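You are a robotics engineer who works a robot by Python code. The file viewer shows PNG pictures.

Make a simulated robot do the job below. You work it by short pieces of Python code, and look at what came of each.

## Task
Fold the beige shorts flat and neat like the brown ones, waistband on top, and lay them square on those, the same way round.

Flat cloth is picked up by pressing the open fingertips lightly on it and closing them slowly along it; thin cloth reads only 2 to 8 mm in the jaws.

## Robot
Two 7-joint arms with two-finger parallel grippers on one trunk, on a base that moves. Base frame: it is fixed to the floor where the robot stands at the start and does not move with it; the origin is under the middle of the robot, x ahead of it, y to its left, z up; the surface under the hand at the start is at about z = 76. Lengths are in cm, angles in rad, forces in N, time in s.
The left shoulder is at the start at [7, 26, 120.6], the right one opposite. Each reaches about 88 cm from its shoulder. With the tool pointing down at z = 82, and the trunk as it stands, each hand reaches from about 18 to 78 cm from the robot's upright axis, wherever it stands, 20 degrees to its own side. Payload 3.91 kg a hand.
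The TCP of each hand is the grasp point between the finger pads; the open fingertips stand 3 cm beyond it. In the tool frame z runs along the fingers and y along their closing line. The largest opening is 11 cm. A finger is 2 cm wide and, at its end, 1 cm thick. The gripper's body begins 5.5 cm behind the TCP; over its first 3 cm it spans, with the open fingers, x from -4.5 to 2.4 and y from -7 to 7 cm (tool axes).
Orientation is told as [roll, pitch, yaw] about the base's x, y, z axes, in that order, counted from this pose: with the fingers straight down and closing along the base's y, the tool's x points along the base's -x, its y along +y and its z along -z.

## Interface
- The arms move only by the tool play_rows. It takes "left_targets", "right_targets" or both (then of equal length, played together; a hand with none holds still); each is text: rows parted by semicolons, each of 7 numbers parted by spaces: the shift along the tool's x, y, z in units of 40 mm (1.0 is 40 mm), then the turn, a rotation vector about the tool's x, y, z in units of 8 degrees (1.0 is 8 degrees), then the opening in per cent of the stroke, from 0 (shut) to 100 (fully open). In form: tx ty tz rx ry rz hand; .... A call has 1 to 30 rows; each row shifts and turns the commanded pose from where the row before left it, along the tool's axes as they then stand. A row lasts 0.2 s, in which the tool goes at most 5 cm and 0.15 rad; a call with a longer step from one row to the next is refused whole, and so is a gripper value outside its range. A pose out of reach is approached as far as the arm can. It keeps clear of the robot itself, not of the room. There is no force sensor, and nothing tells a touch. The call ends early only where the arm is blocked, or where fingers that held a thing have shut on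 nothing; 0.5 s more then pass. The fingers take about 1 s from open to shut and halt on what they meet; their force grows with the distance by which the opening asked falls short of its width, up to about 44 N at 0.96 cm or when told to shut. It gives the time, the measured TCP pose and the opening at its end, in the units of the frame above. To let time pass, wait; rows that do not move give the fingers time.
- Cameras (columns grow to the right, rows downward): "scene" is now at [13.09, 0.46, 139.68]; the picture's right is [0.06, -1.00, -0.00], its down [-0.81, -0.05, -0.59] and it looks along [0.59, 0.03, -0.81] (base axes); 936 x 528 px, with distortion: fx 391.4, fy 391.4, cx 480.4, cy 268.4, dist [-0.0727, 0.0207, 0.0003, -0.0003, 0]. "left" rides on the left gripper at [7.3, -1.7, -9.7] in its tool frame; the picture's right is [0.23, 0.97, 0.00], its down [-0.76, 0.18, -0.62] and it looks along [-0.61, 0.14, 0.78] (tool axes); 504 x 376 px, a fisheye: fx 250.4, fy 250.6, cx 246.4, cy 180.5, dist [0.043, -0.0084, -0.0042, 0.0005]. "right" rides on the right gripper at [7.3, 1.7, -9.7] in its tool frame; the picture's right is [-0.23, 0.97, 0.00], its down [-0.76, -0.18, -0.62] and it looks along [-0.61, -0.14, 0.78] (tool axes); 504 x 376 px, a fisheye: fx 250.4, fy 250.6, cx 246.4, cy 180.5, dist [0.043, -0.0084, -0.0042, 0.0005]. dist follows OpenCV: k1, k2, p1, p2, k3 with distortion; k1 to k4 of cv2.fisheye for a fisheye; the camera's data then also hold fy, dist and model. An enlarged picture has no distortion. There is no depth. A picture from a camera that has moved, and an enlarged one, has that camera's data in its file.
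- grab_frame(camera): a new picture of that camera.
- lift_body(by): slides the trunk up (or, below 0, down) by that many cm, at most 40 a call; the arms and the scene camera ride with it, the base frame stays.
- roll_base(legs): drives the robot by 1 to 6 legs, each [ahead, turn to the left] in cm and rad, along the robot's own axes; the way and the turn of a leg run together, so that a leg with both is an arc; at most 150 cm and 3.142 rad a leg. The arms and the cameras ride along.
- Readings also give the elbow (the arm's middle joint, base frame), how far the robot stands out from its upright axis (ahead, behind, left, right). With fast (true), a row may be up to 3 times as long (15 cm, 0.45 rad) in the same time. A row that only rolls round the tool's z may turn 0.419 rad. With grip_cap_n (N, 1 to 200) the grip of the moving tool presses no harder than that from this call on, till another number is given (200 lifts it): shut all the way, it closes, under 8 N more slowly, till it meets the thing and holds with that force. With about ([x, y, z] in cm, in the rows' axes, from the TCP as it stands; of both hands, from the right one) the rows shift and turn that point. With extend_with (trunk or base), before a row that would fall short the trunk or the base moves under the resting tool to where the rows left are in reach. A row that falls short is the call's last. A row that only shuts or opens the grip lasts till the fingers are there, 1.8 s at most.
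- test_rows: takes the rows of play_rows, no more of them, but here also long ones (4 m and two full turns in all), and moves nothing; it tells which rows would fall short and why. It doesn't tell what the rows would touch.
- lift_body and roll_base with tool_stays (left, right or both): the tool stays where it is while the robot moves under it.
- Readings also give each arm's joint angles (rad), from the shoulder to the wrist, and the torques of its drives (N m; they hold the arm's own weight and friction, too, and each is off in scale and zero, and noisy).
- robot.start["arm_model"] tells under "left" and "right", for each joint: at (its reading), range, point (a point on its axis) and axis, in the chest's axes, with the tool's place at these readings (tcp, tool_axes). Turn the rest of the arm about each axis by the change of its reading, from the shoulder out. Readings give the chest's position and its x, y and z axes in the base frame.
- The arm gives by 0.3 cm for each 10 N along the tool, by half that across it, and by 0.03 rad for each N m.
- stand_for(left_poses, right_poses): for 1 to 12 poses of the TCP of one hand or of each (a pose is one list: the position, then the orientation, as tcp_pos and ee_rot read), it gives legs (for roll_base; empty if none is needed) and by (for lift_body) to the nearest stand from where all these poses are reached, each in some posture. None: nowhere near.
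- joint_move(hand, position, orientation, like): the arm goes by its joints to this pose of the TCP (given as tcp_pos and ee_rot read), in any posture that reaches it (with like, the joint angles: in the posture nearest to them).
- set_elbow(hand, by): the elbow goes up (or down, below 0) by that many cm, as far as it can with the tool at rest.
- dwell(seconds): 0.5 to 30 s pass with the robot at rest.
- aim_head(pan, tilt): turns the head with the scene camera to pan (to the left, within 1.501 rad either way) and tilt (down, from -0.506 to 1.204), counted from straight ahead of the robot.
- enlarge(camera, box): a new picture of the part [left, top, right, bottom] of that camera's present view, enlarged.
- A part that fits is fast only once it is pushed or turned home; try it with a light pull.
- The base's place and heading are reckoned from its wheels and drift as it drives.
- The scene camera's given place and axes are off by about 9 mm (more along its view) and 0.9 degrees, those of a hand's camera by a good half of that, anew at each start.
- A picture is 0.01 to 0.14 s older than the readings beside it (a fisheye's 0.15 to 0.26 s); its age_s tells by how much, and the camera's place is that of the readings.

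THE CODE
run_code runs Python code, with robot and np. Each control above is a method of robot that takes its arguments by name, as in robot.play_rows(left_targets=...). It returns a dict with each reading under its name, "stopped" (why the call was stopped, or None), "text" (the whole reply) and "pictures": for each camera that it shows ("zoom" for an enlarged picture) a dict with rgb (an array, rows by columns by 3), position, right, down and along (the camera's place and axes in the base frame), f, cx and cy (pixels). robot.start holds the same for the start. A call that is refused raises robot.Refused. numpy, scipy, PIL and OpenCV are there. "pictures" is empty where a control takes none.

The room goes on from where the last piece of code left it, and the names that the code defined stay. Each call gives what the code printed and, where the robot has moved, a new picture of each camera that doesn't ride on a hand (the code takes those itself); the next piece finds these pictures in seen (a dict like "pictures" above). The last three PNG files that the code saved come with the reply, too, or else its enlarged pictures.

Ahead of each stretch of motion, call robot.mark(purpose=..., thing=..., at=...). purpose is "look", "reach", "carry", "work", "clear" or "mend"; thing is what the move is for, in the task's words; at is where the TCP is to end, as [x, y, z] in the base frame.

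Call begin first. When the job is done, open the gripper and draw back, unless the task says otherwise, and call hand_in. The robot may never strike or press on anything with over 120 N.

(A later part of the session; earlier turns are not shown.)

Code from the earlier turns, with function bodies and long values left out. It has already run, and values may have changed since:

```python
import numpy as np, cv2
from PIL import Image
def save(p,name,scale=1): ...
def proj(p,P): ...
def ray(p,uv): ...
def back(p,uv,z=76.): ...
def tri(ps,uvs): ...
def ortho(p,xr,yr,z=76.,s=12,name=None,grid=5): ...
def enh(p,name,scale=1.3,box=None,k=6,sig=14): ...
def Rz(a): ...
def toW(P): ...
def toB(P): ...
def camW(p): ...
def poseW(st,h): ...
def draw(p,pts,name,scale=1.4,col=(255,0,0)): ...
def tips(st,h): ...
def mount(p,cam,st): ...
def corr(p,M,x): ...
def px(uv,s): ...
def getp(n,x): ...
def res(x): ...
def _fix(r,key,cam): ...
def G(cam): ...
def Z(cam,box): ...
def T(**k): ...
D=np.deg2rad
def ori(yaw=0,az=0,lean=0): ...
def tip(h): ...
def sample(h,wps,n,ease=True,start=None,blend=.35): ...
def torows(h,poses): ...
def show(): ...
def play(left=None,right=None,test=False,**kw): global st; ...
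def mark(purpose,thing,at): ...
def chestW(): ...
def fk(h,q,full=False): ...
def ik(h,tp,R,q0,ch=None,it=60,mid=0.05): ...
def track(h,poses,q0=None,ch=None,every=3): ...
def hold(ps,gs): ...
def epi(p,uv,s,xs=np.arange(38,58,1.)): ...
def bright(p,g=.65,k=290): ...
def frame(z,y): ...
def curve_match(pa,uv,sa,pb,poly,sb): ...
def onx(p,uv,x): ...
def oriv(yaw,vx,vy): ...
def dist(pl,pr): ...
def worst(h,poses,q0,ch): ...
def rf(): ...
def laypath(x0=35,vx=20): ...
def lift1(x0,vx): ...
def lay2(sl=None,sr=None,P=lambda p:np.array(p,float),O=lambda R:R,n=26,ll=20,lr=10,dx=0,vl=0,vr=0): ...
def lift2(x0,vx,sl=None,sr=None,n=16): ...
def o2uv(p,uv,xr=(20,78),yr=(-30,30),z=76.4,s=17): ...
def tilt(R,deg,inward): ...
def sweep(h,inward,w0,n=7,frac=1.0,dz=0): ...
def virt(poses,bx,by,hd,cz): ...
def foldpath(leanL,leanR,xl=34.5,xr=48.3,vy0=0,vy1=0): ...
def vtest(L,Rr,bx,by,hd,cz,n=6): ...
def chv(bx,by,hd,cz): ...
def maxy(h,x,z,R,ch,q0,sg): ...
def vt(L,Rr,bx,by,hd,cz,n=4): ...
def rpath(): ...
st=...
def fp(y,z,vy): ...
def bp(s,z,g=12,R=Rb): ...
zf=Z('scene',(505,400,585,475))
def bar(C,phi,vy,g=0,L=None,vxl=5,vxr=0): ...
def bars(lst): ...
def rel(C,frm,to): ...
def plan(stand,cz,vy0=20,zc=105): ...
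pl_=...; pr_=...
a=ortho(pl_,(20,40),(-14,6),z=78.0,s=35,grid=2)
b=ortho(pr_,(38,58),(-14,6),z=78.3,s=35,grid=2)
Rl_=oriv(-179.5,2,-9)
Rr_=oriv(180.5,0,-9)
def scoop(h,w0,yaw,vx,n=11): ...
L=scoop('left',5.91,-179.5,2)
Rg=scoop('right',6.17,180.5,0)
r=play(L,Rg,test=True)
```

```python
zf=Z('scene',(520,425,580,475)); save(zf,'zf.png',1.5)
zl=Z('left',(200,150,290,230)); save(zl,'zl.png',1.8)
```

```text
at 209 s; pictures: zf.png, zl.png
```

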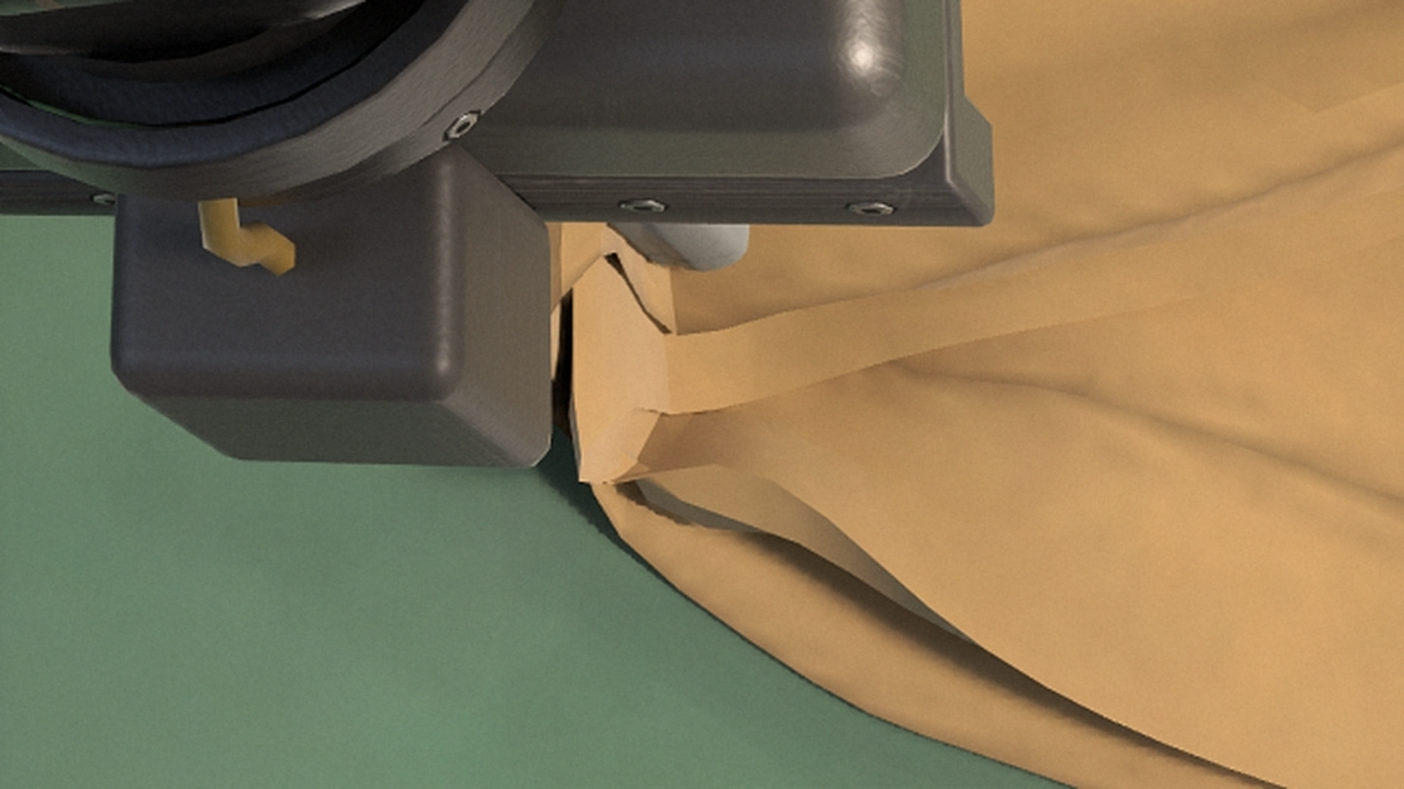

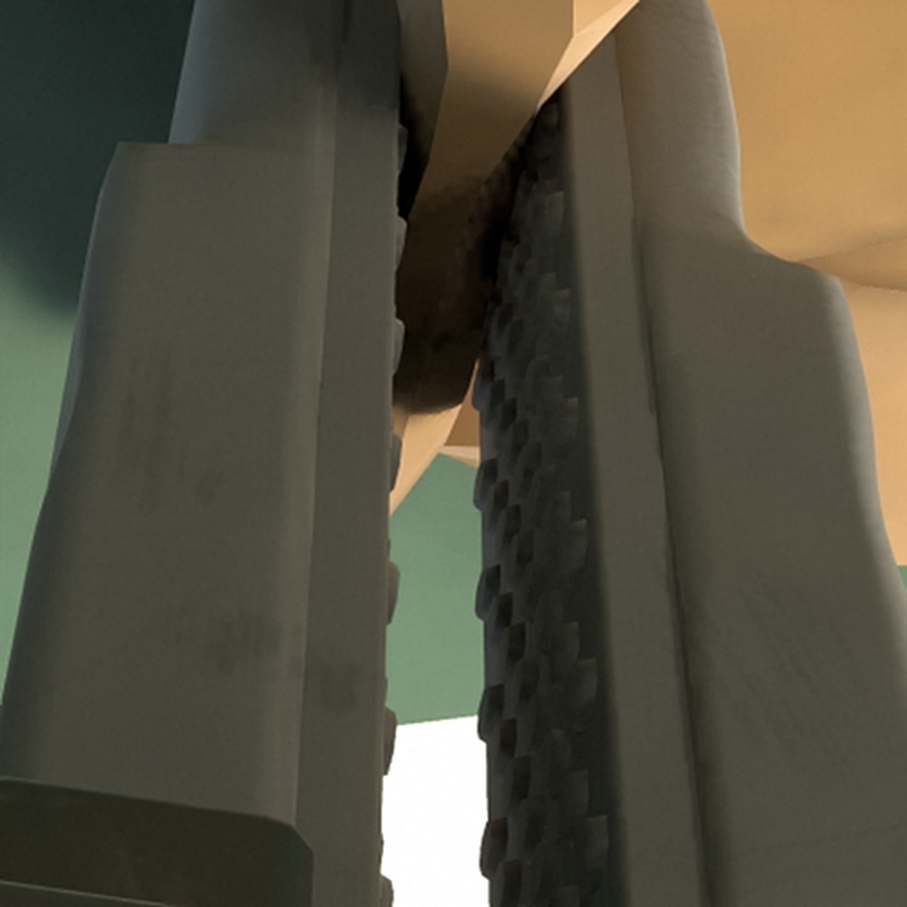

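```python
tl,Rl=tip('left'); tr,Rr=tip('right'); LB=float(np.linalg.norm(tr-tl))+.15; print(LB)
def barpath(keys,n,ease=True):
    "keys: (x,y,z,phi,vy,vxl,vxr); smooth rigid bar path"
    K=np.array(keys,float); d=np.maximum(np.linalg.norm(np.diff(K[:,:3],axis=0),axis=1),np.hypot(np.diff(K[:,3]),np.diff(K[:,4]))*.42); t=np.r_[0,np.cumsum(d)]; t/=t[-1]
    from scipy.interpolate import PchipInterpolator
    f=PchipInterpolator(t,K); v=np.ones(n)
    if ease:
        k=3 if n>=12 else 2
        for i in range(k): v[i]=v[-1-i]=(i+1)/(k+1)
    ss=np.clip(np.cumsum(v)/v.sum(),0,1); out=[bar(a[:3],a[3],a[4],0,vxl=a[5],vxr=a[6]) for a in f(ss)]
    return [o[0] for o in out],[o[1] for o in out]
C=(tl+tr)/2
keys=[(*C,.6,-21.5,2,0),(39.7,-5.5,84,-4,-16,3,0),(41.5,2,93,-26,-3,4,0),(42,12,101,-60,10,4,0),(35,23,105,-95,18,3,0)]
L,Rg=barpath(keys,28)
r=play(L,Rg,test=True)
if 'every row' in r['text']:
    mark('carry','folded beige shorts',(63.2,36.7,82.7))
    play(L,Rg)
    ps=G('scene'); pl_=G('left'); pr_=G('right'); save(pl_,'l.png',2); save(pr_,'r.png',2); save(ps,'s.png',1.6)
    print(st['stands out'],toW(st['left_elbow']),toW(st['right_elbow']))
```

```text
20.236668397507607
left rows 28 max step [2.593 0.083]
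right rows 28 max step [2.631 0.084]
every row is in reach
left tip [ 36.11  32.86 105.1 ] z [ 0.3  -0.07 -0.95] y [-0.95  0.08 -0.3 ] w 0.68 q [2.065, 0.63, -1.904, 2.358, -1.136, -0.024, -1.866] tq [18.07, -3.52, 5.67, -4.65, 0.21, -0.31, -0.12]
right tip [ 34.47  12.84 104.89] z [ 0.3  -0.02 -0.95] y [-0.95  0.09 -0.3 ] w 0.85 q [2.183, -0.222, -1.796, 2.173, -1.23, 0.192, 2.794] tq [10.46, 8.43, 5.23, -2.71, -1.04, -0.2, 0.03]
t 214.7 chest [  0.  -0. 125.] stopped None
[49.0, 28.0, 53.0, 33.0] [ 17.964  55.449 139.4  ] [ 39.829  -1.181 145.3  ]
at 215 s; pictures: scene, l.png, r.png, s.png
```

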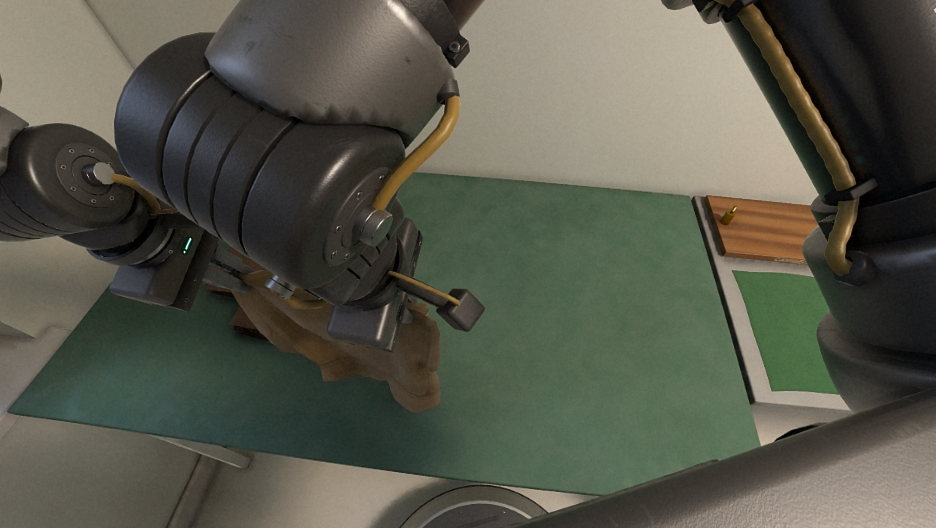

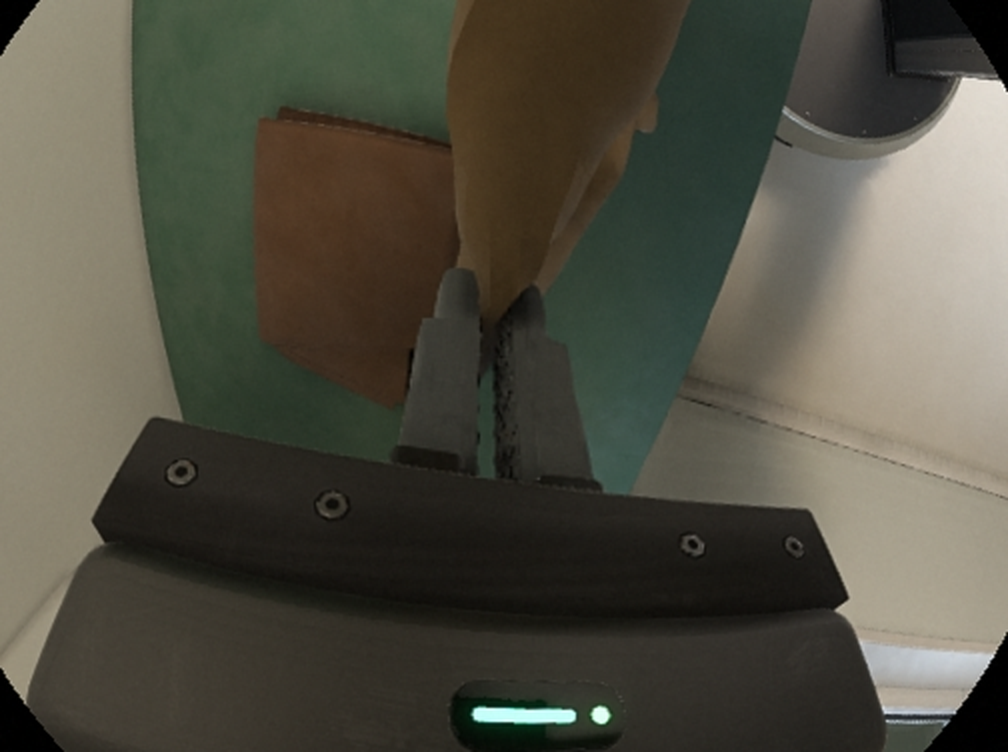

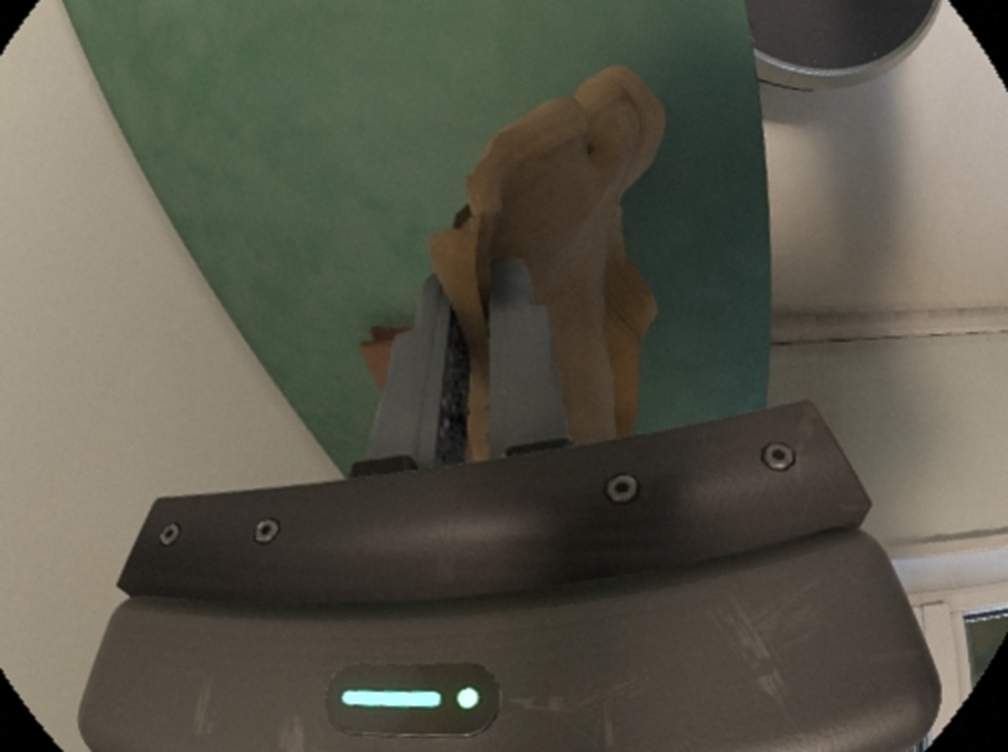

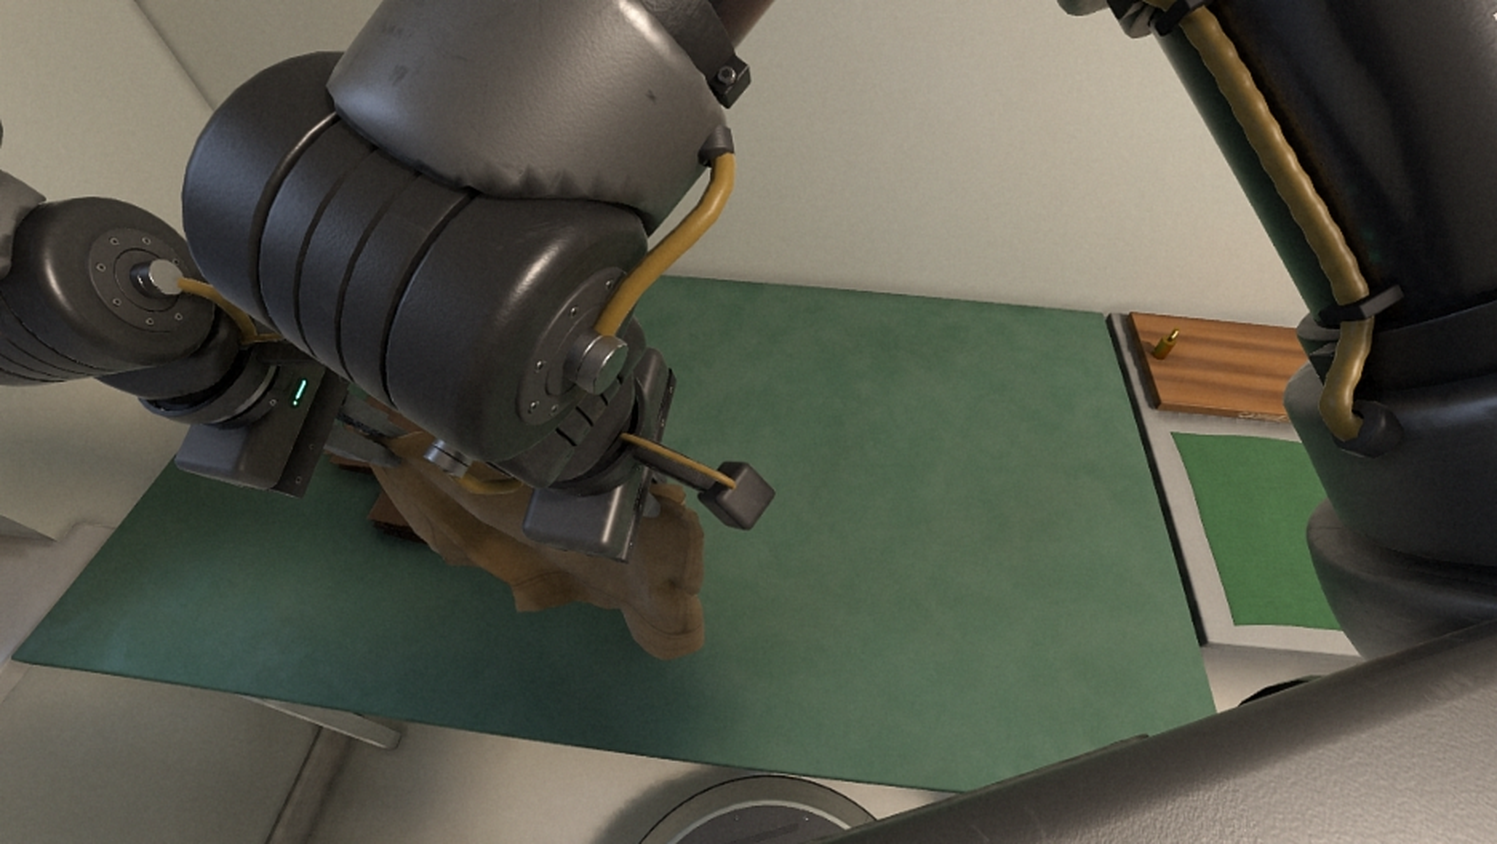

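```python
show()
zs=Z('scene',(215,255,465,425)); Image.fromarray(np.clip(zs['rgb']*1.6,0,255).astype(np.uint8)).resize((1497,841),Image.LANCZOS).save('zs.png')
zr=Z('right',(190,15,360,230)); Image.fromarray(np.clip(zr['rgb']*1.6,0,255).astype(np.uint8)).resize((1008,1008),Image.LANCZOS).save('zr.png')
ps=G('scene'); pl_=G('left'); pr_=G('right')
print('wall foot (scene)',back(ps,px([(322,728),(268,840)],1.6),0).round(1))
print('wall foot (left cam)',back(pl_,px([(690,398),(1000,497)],2),0).round(1),back(pr_,px([(775,342),(1000,330)],2),0).round(1))
print('table left edge',back(ps,px([(14,658),(160,478)],1.6),76.1).round(1))
el=toW(st['left_elbow']); print('left elbow radius',np.hypot(el[0],el[1]),np.rad2deg(np.arctan2(el[1],el[0])))
```

```text
left tip [ 36.11  32.86 105.1 ] z [ 0.3  -0.07 -0.95] y [-0.95  0.08 -0.3 ] w 0.68 q [2.065, 0.63, -1.904, 2.358, -1.136, -0.024, -1.866] tq [18.07, -3.52, 5.67, -4.65, 0.21, -0.31, -0.12]
right tip [ 34.47  12.84 104.89] z [ 0.3  -0.02 -0.95] y [-0.95  0.09 -0.3 ] w 0.85 q [2.183, -0.222, -1.796, 2.173, -1.23, 0.192, 2.794] tq [10.46, 8.43, 5.23, -2.71, -1.04, -0.2, 0.03]
t 214.7 chest [  0.  -0. 125.] stopped None
wall foot (scene) [[ 27.8  99.8   0. ]
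 [  6.9 100.3   0. ]]
wall foot (left cam) [[  -1.4   99.5    0. ]
 [-130.7  100.9    0. ]] [[  9.8 101.2   0. ]
 [-63.9 101.4   0. ]]
table left edge [[22.5 85.7 76.1]
 [45.7 85.5 76.1]]
left elbow radius 58.286288267481915 72.04863482631583
at 217 s; pictures: zs.png, zr.png
```

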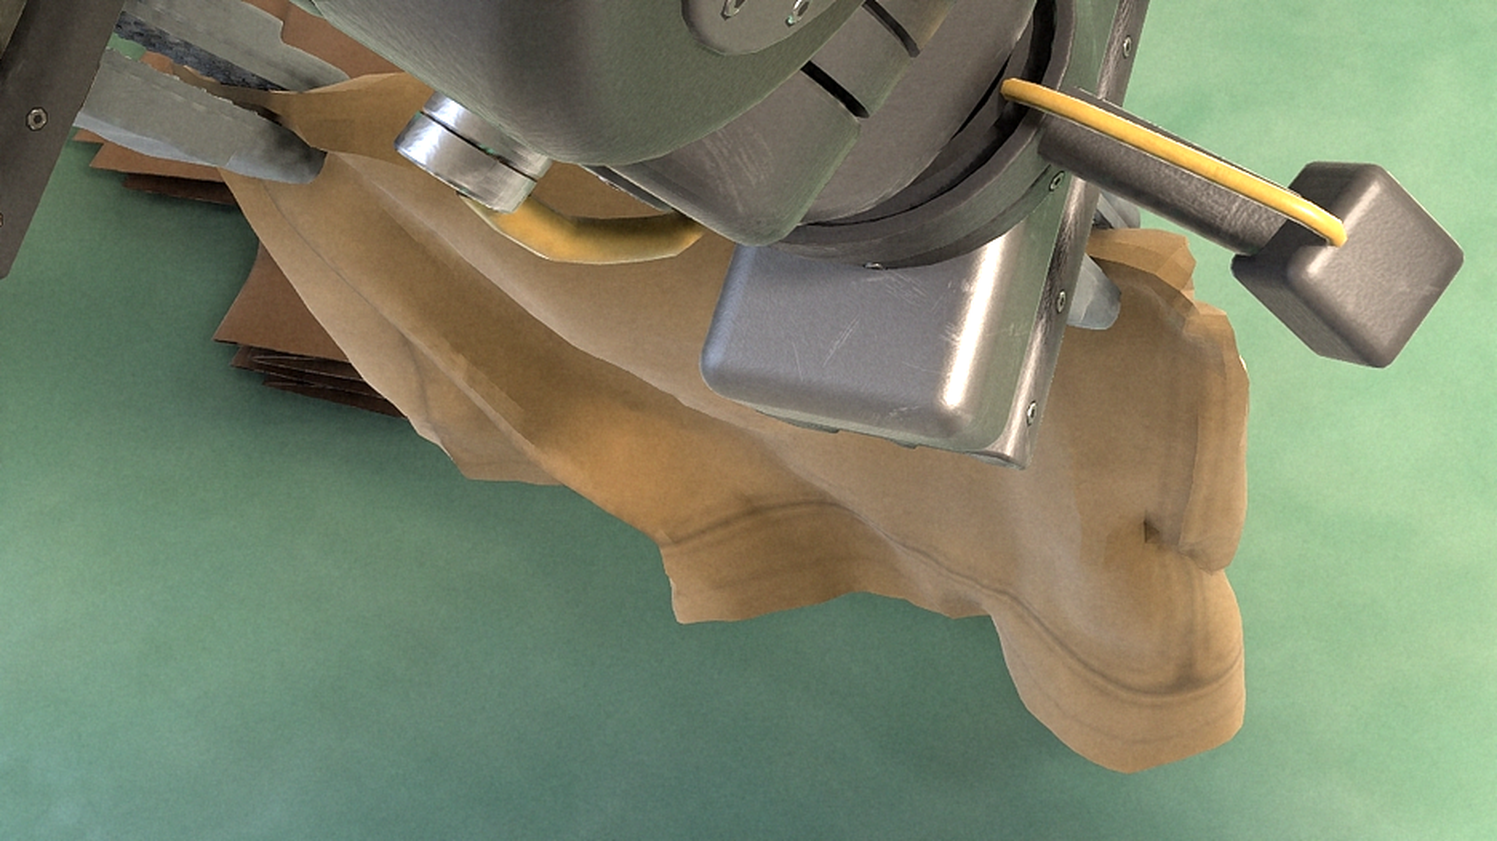

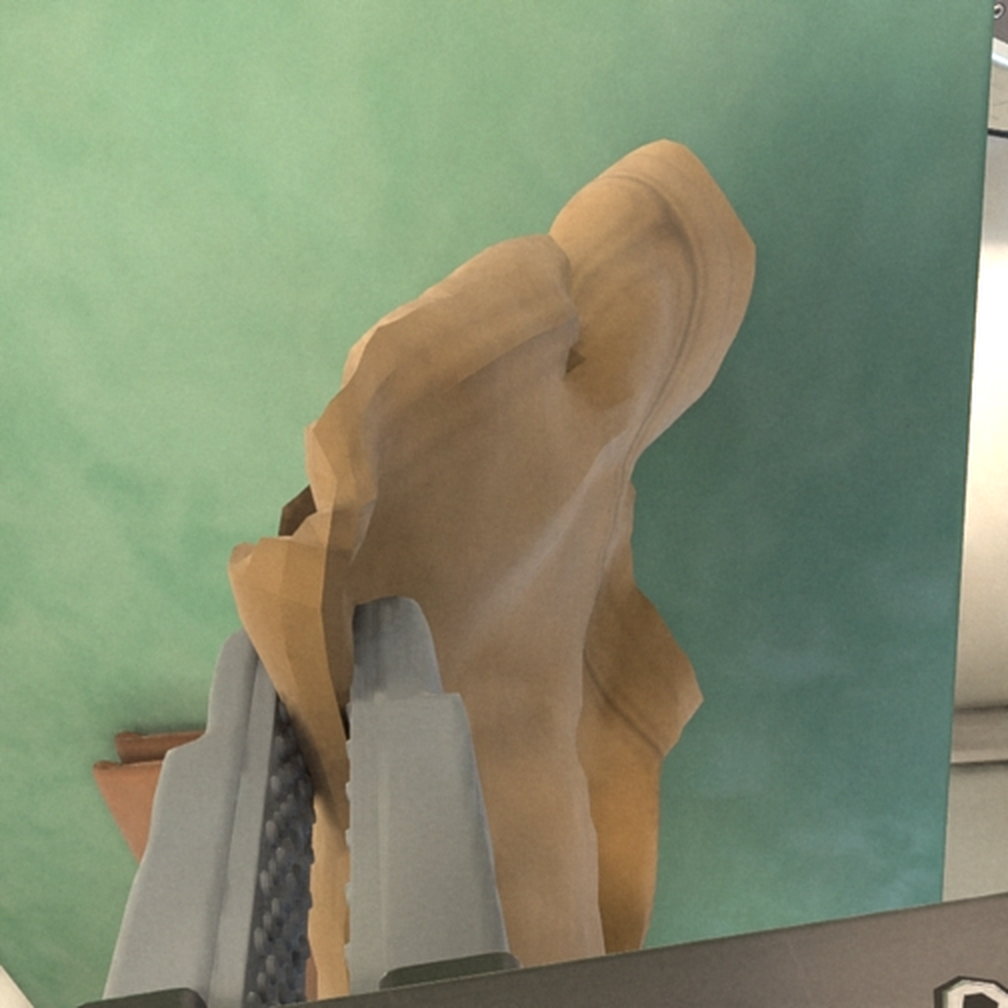

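```python
for nm,a,b in [('waist L corner',(703,698),(678,622)),('band seam L',(668,752),(658,540)),('dent',(572,362),(1148,530)),('waist R front',(756,246),(1130,772)),('waist R right',(665,140),(1244,722))]:
    print(nm,tri([zr,zs],[px(a,2),px(b,1.6)]))
c,Rch=chestW(); h0=np.arctan2(Rch[1,0],Rch[0,0])
goal=np.array([10.5,24.]); d=goal-c[:2]; a=np.arctan2(d[1],d[0])
legs=[[0,float(a-h0)],[float(np.linalg.norm(d)),0],[0,float(D(22)-a)]]; print(legs)
mark('carry','folded beige shorts',(63.2,36.7,82.7))
st=robot.roll_base(legs=legs); print(st['stopped']); show()
c,Rch=chestW(); print(c,np.rad2deg(np.arctan2(Rch[1,0],Rch[0,0])))
ps=G('scene'); pl_=G('left'); pr_=G('right'); save(pl_,'l.png',2); save(pr_,'r.png',2); ortho(ps,(15,95),(-30,90),z=76.1,s=10,name='o1.png')
```

```text
waist L corner (array([31.561, 28.594, 84.134]), [0.02, 0.02])
band seam L (array([32.7  , 28.358, 87.814]), [0.18, 0.18])
dent (array([32.039, 12.109, 94.874]), [0.03, 0.03])
waist R front (array([28.572, 13.355, 83.914]), [0.08, 0.08])
waist R right (array([30.737, 10.264, 82.864]), [0.1, 0.1])
[[0, 0.8088688563844869], [26.196190727955496, 0], [0, -0.7754931327417293]]
None
left tip [ 47.46  55.94 105.11] z [ 0.3  -0.06 -0.95] y [-0.95  0.09 -0.3 ] w 0.68 q [2.063, 0.627, -1.901, 2.363, -1.141, -0.031, -1.862] tq [17.33, -2.62, 5.74, -3.58, 0.13, -0.19, -0.26]
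right tip [ 45.68  35.94 104.89] z [ 0.3  -0.03 -0.95] y [-0.95  0.09 -0.3 ] w 0.82 q [2.183, -0.227, -1.796, 2.168, -1.234, 0.199, 2.791] tq [10.79, 8.39, 5.47, -2.61, -1.03, -0.13, 0.07]
t 223.3 chest [ 11.2  23.3 125. ] stopped None
[ 11.191  23.314 125.01 ] 19.77811179302974
at 224 s; pictures: scene, l.png, r.png, o1.png
```

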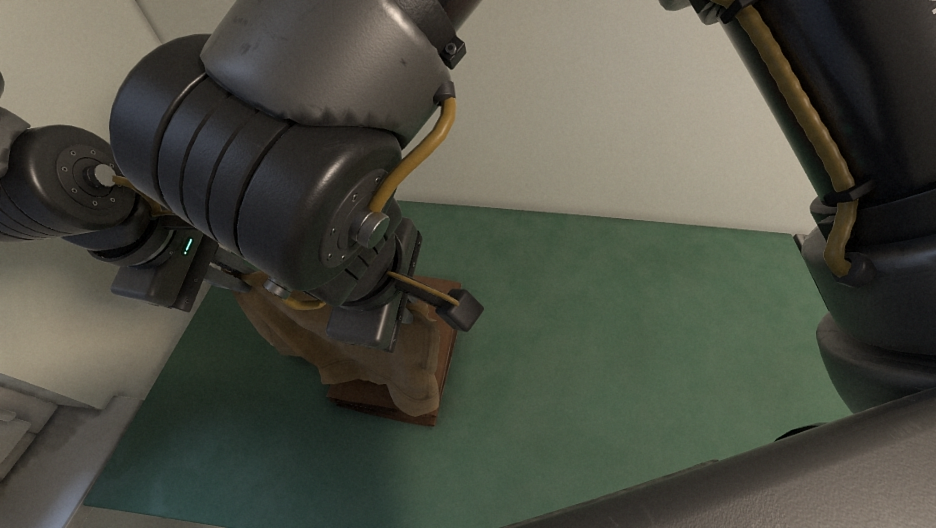

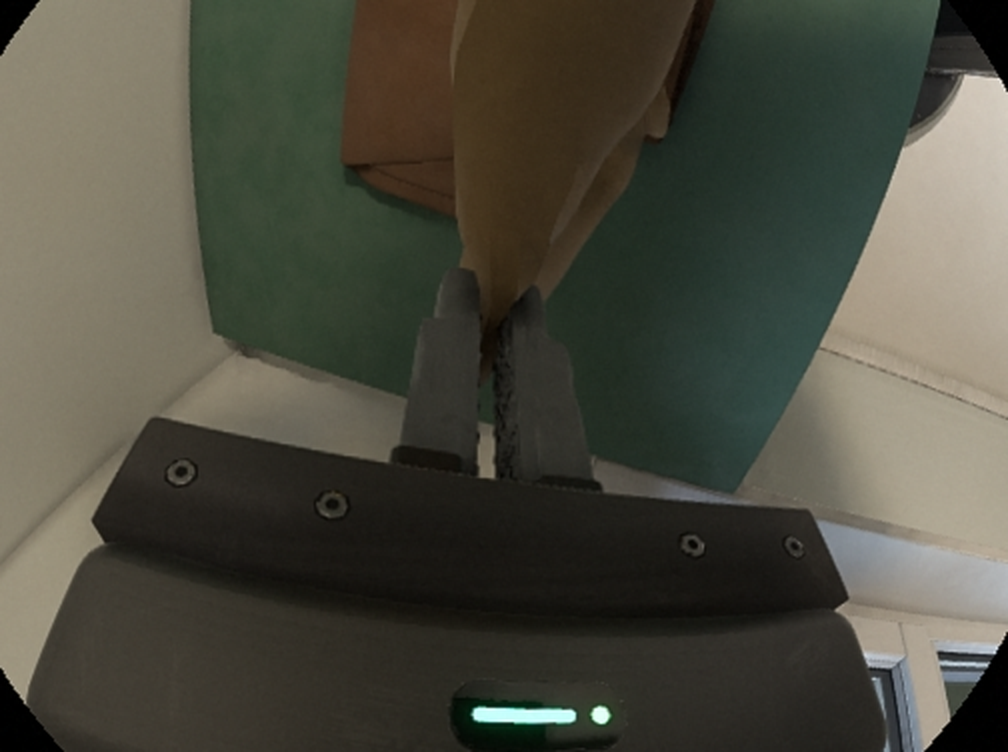

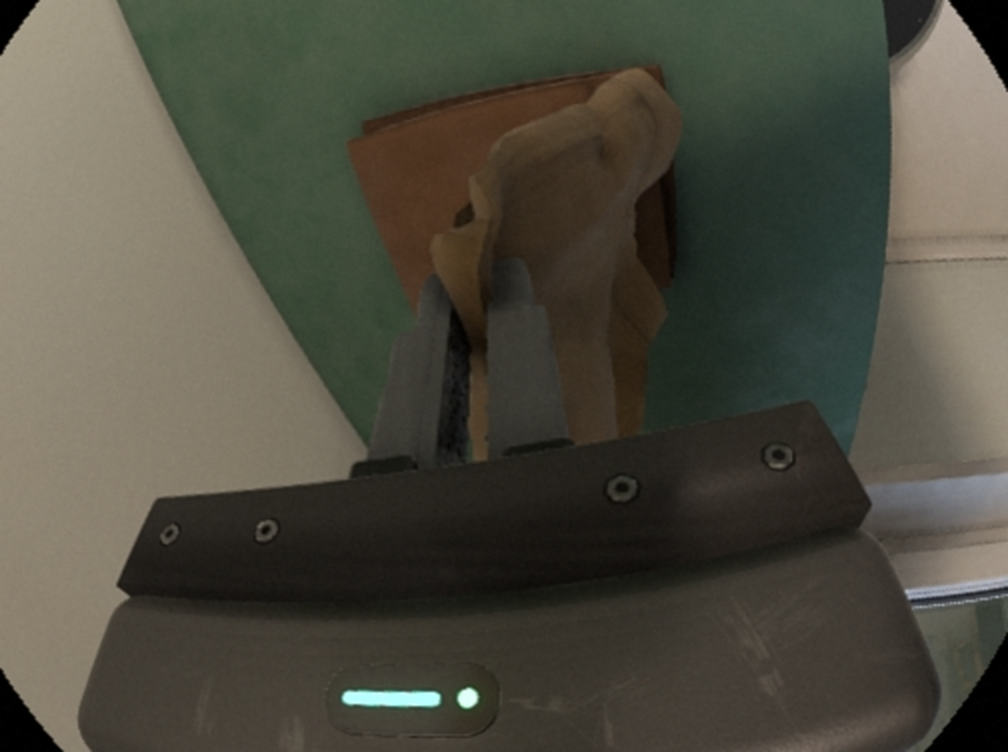

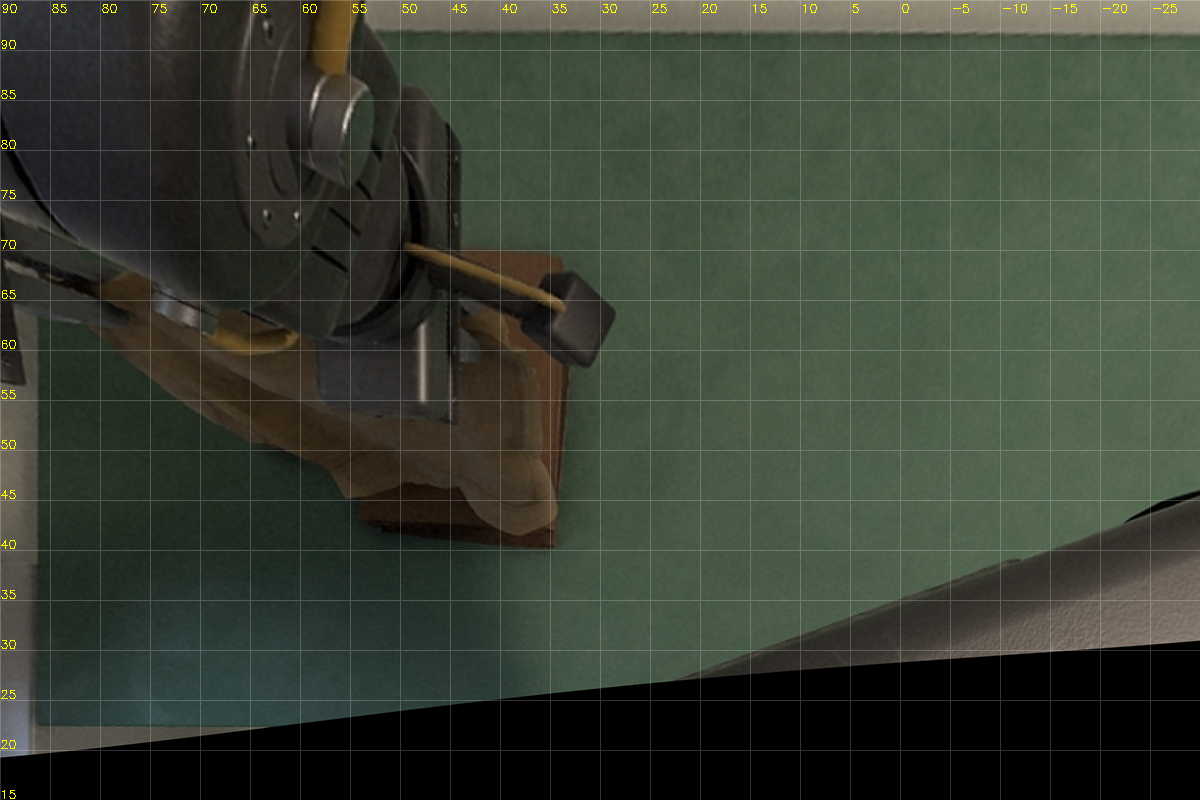

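```python
def br(p,name,sc,k=1.6): Image.fromarray(np.clip(p['rgb']*k,0,255).astype(np.uint8)).resize((int(p['rgb'].shape[1]*sc),int(p['rgb'].shape[0]*sc)),Image.LANCZOS).save(name)
zs=Z('scene',(235,265,485,440)); br(zs,'zs.png',1.6)
zr=Z('right',(160,15,360,200)); br(zr,'zr.png',2)
zl=Z('left',(160,0,360,130)); br(zl,'zl.png',2)
```

```text
at 226 s; pictures: zs.png, zr.png, zl.png
```

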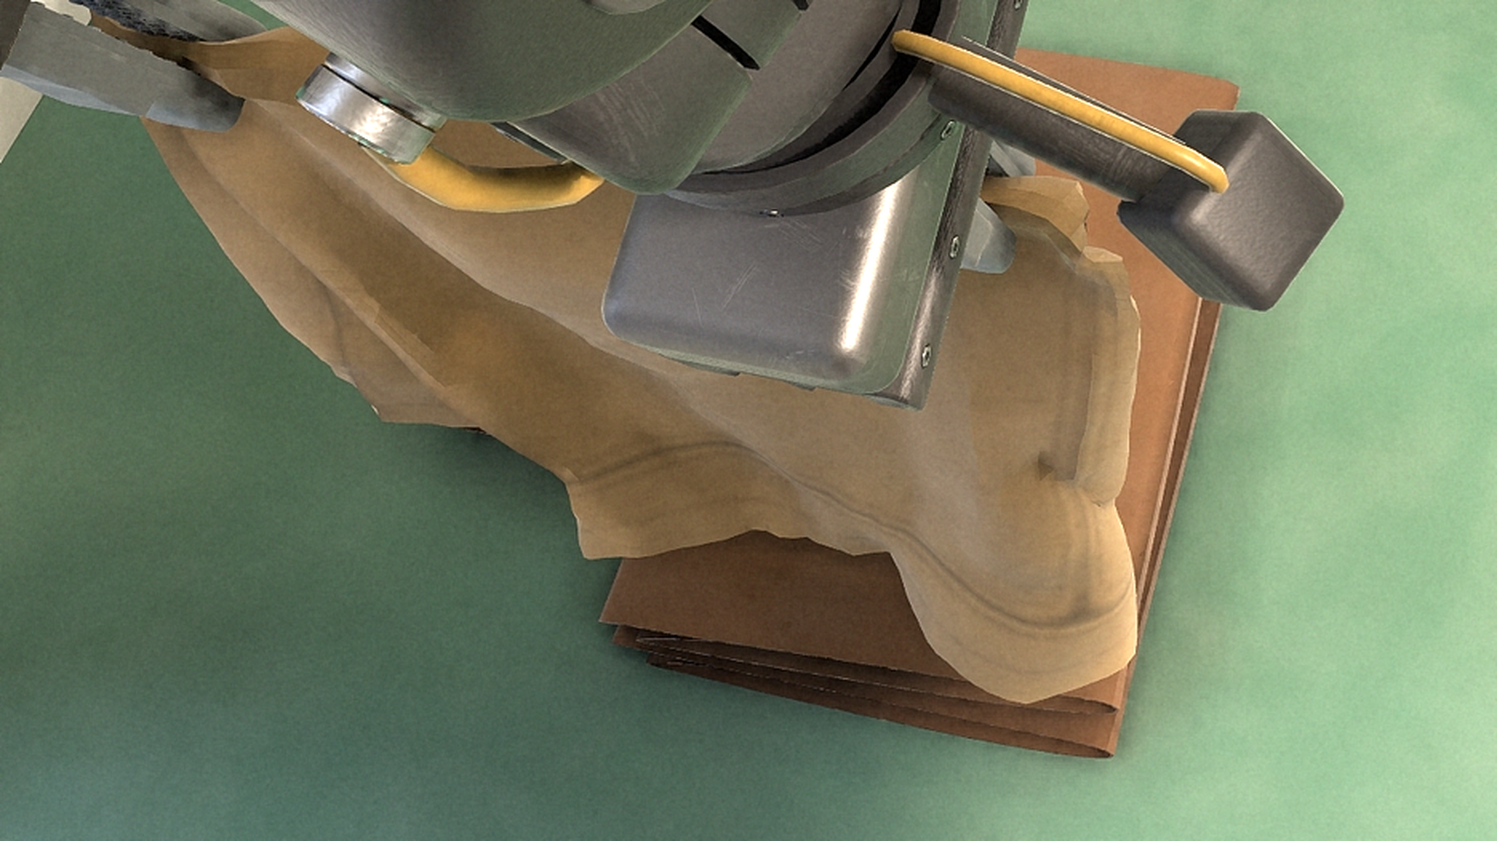

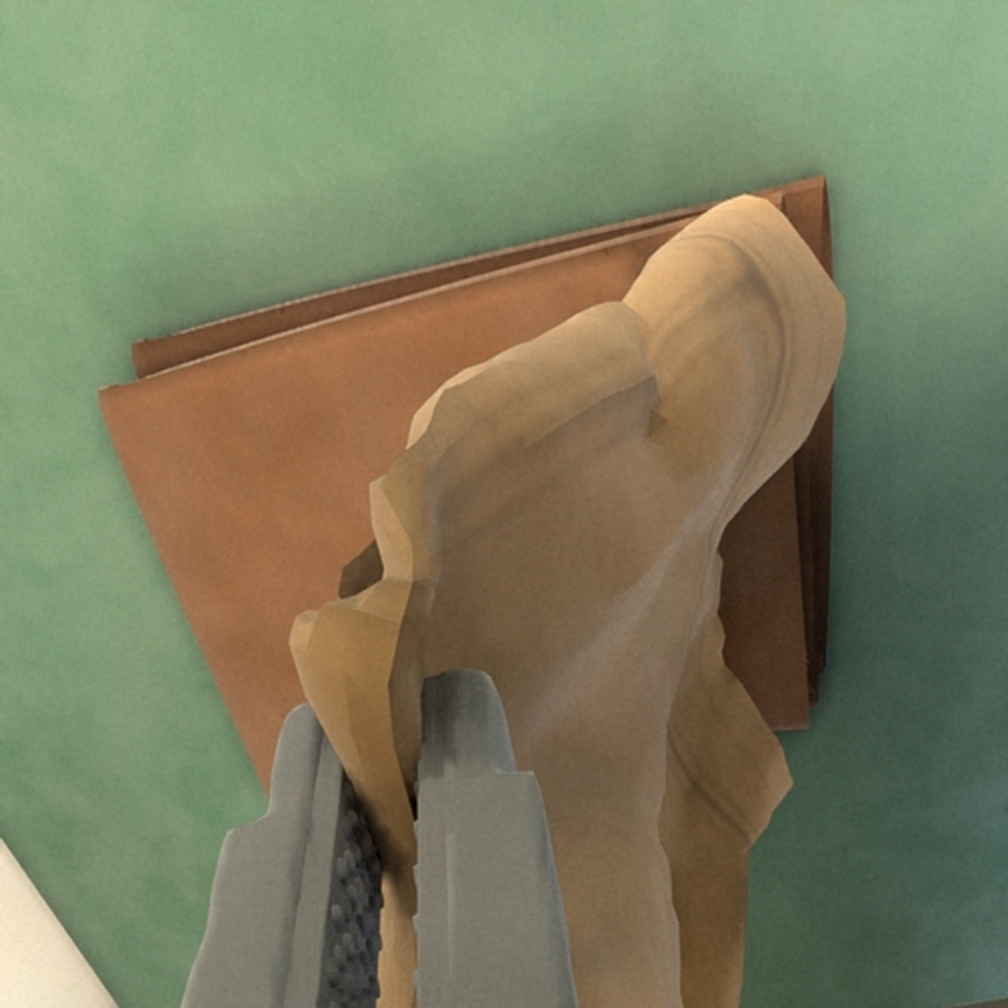

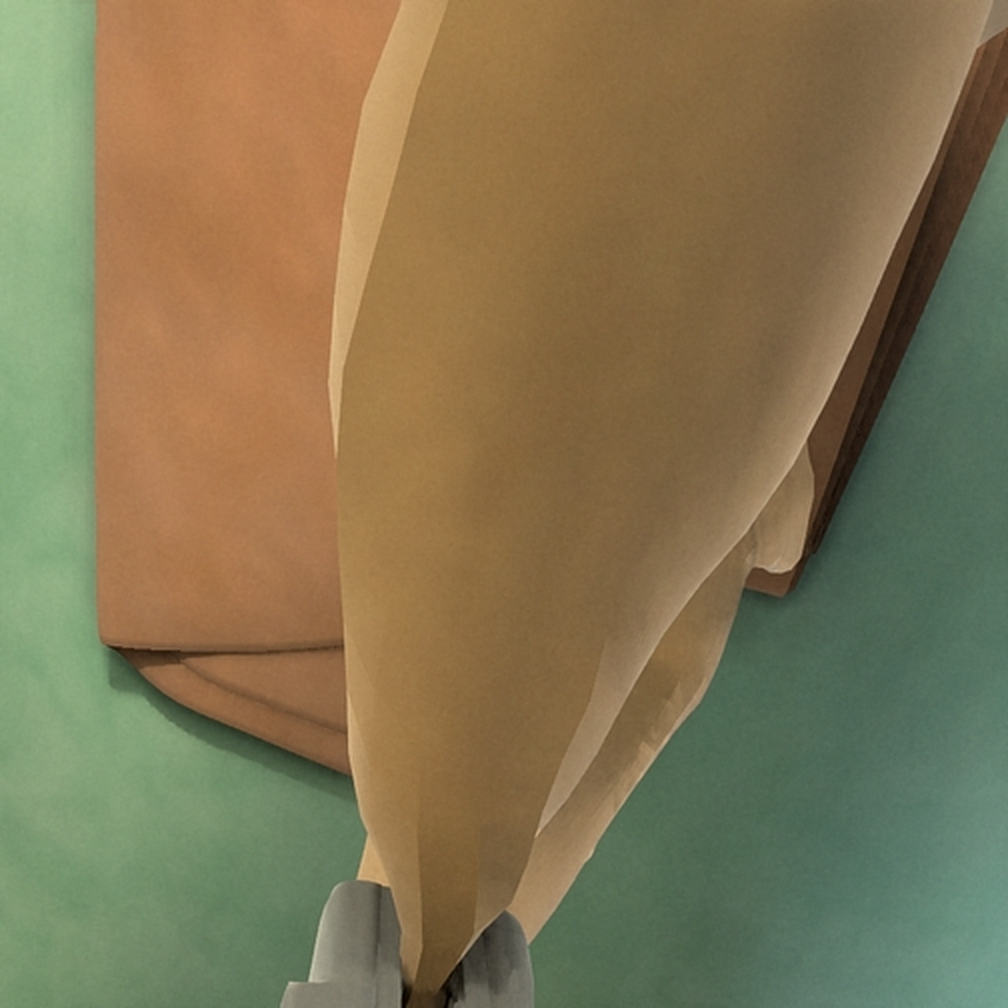

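```python
for nm,a,b in [('brown waistL',(808,728),(599,622)),('brown waistR top',(781,194),(1117,709)),('brown waistR low',(825,177),(1114,755)),('brown foldR',(100,390),(1238,87)),('beige waist L',(792,782),(584,557)),('beige R front',(845,305),(1025,702)),('beige R right',(745,195),(1137,655)),('beige notch',(720,545),(892,552))]:
    print(nm,tri([zr,zs],[px(a,2),px(b,1.6)]))
print('brown foldL',back(zl,px((102,642),2),78.6).round(2),'waistL',back(zl,px((785,596),2),78.15).round(2))
print('leg corner', back(zs,px((382,420),1.6),88).round(1))
```

```text
brown waistL (array([42.591, 53.221, 78.211]), [0.11, 0.11])
brown waistR top (array([41.624, 34.485, 77.279]), [0.06, 0.06])
brown waistR low (array([40.384, 34.536, 76.05 ]), [0.1, 0.1])
brown foldR (array([66.557, 33.293, 79.853]), [0.06, 0.06])
beige waist L (array([42.903, 51.906, 83.993]), [0.01, 0.01])
beige R front (array([39.894, 36.626, 83.594]), [0.07, 0.07])
beige R right (array([42.251, 33.577, 81.718]), [0.1, 0.1])
beige notch (array([43.589, 41.479, 86.019]), [0.24, 0.24])
brown foldL [[69.01 59.84 78.6 ]] waistL [[42.57 53.3  78.15]]
leg corner [[45.4 58.1 88. ]]
at 226 s; pictures: none, as the robot has not moved
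```

```python
z1_=Z('scene',(230,275,340,375)); br(z1_,'zs.png',1.6)
z2_=Z('left',(190,110,320,245)); br(z2_,'zl.png',2)
print(proj(zs,np.array([[47.5,62.4,88.5],[47.5,58.3,104],[45.4,58.1,88]]))*1.6)
print(proj(pl_,np.array([[47.5,62.4,88.5],[51,59,88.5],[45.4,58.1,88]]))*2)
```

```text
[[276.155 341.255]
 [154.593  87.914]
 [383.202 419.467]]
[[547.89  283.638]
 [504.121 221.615]
 [595.542 227.188]]
at 226 s; pictures: zs.png, zl.png
```

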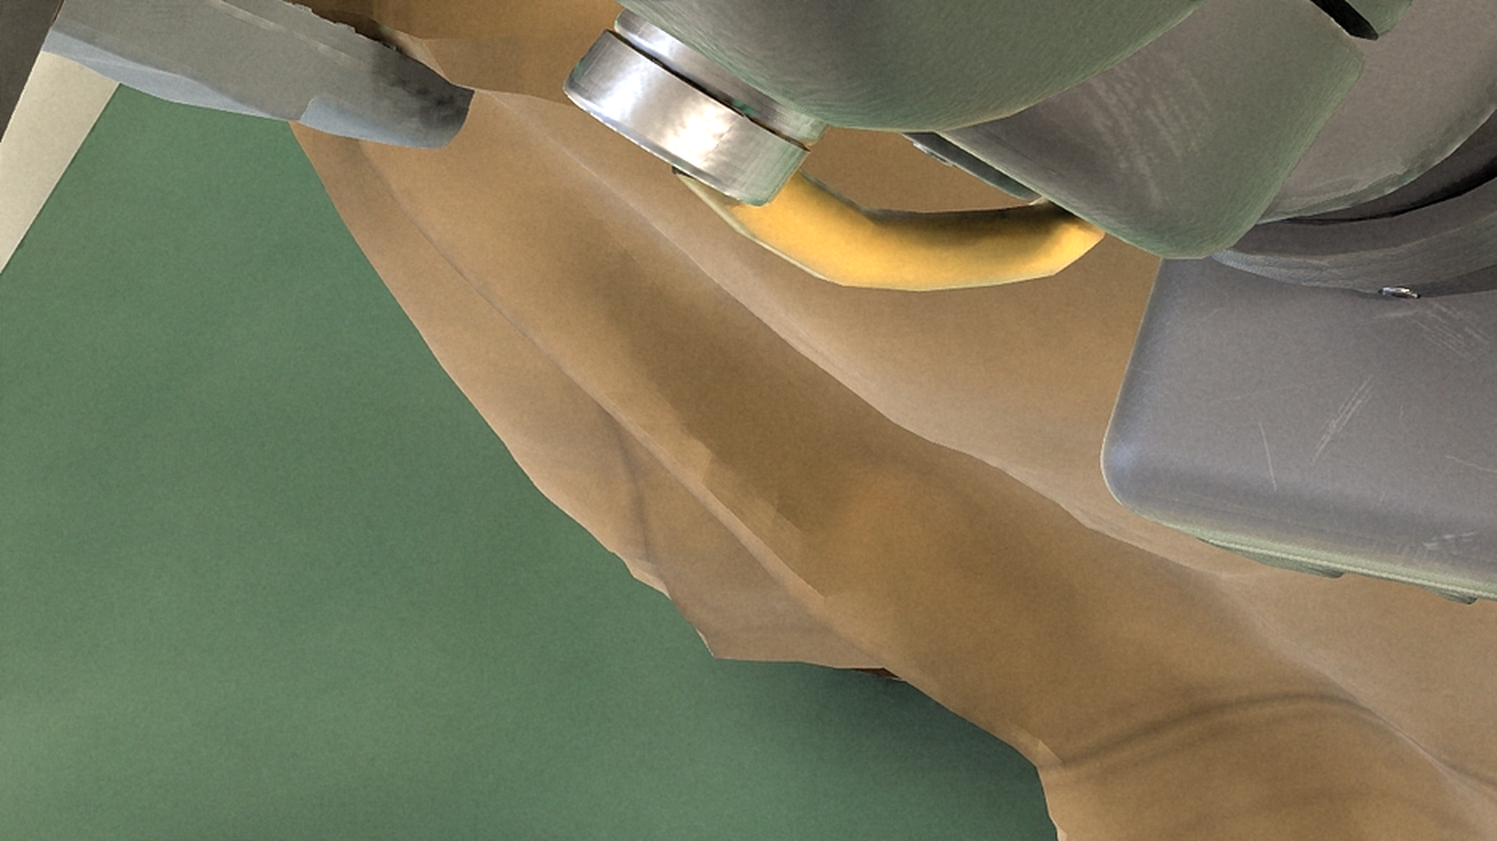

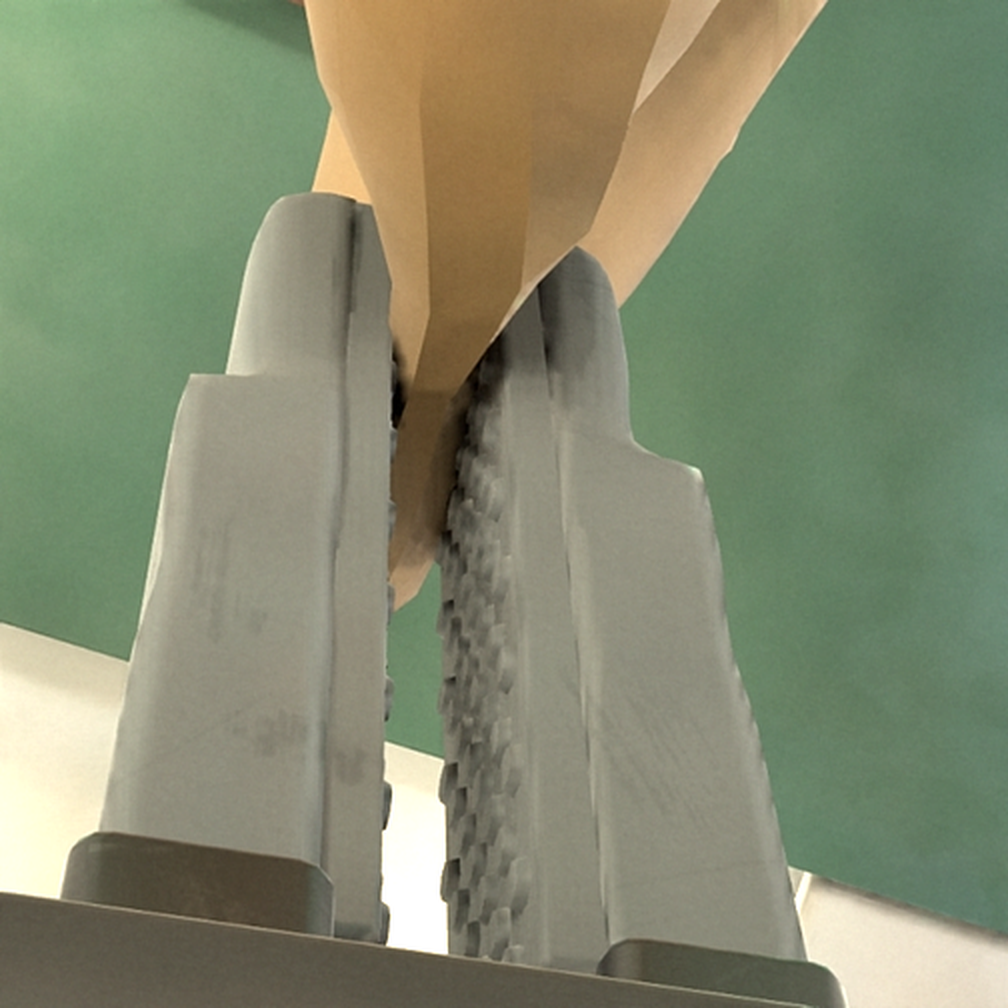

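```python
uv=px((322,160),2); rr=ray(z2_,uv)[0]; cand=np.array([z2_['position']+rr*(z-z2_['position'][2])/rr[2] for z in (100,96,92,88.5)]); print(cand.round(1))
z3_=Z('right',(160,120,320,250)); z3_b=dict(z3_); z3_b['rgb']=np.clip(z3_['rgb']*1.6,0,255).astype(np.uint8); draw(z3_b,cand,'zr.png',2)
z1b=dict(z1_); z1b['rgb']=np.clip(z1_['rgb']*1.6,0,255).astype(np.uint8); draw(z1b,cand,'zs.png',1.4)
```

```text
[[ 50.   57.1 100. ]
 [ 51.2  58.9  96. ]
 [ 52.4  60.7  92. ]
 [ 53.5  62.2  88.5]]
at 226 s; pictures: zr.png, zs.png
```

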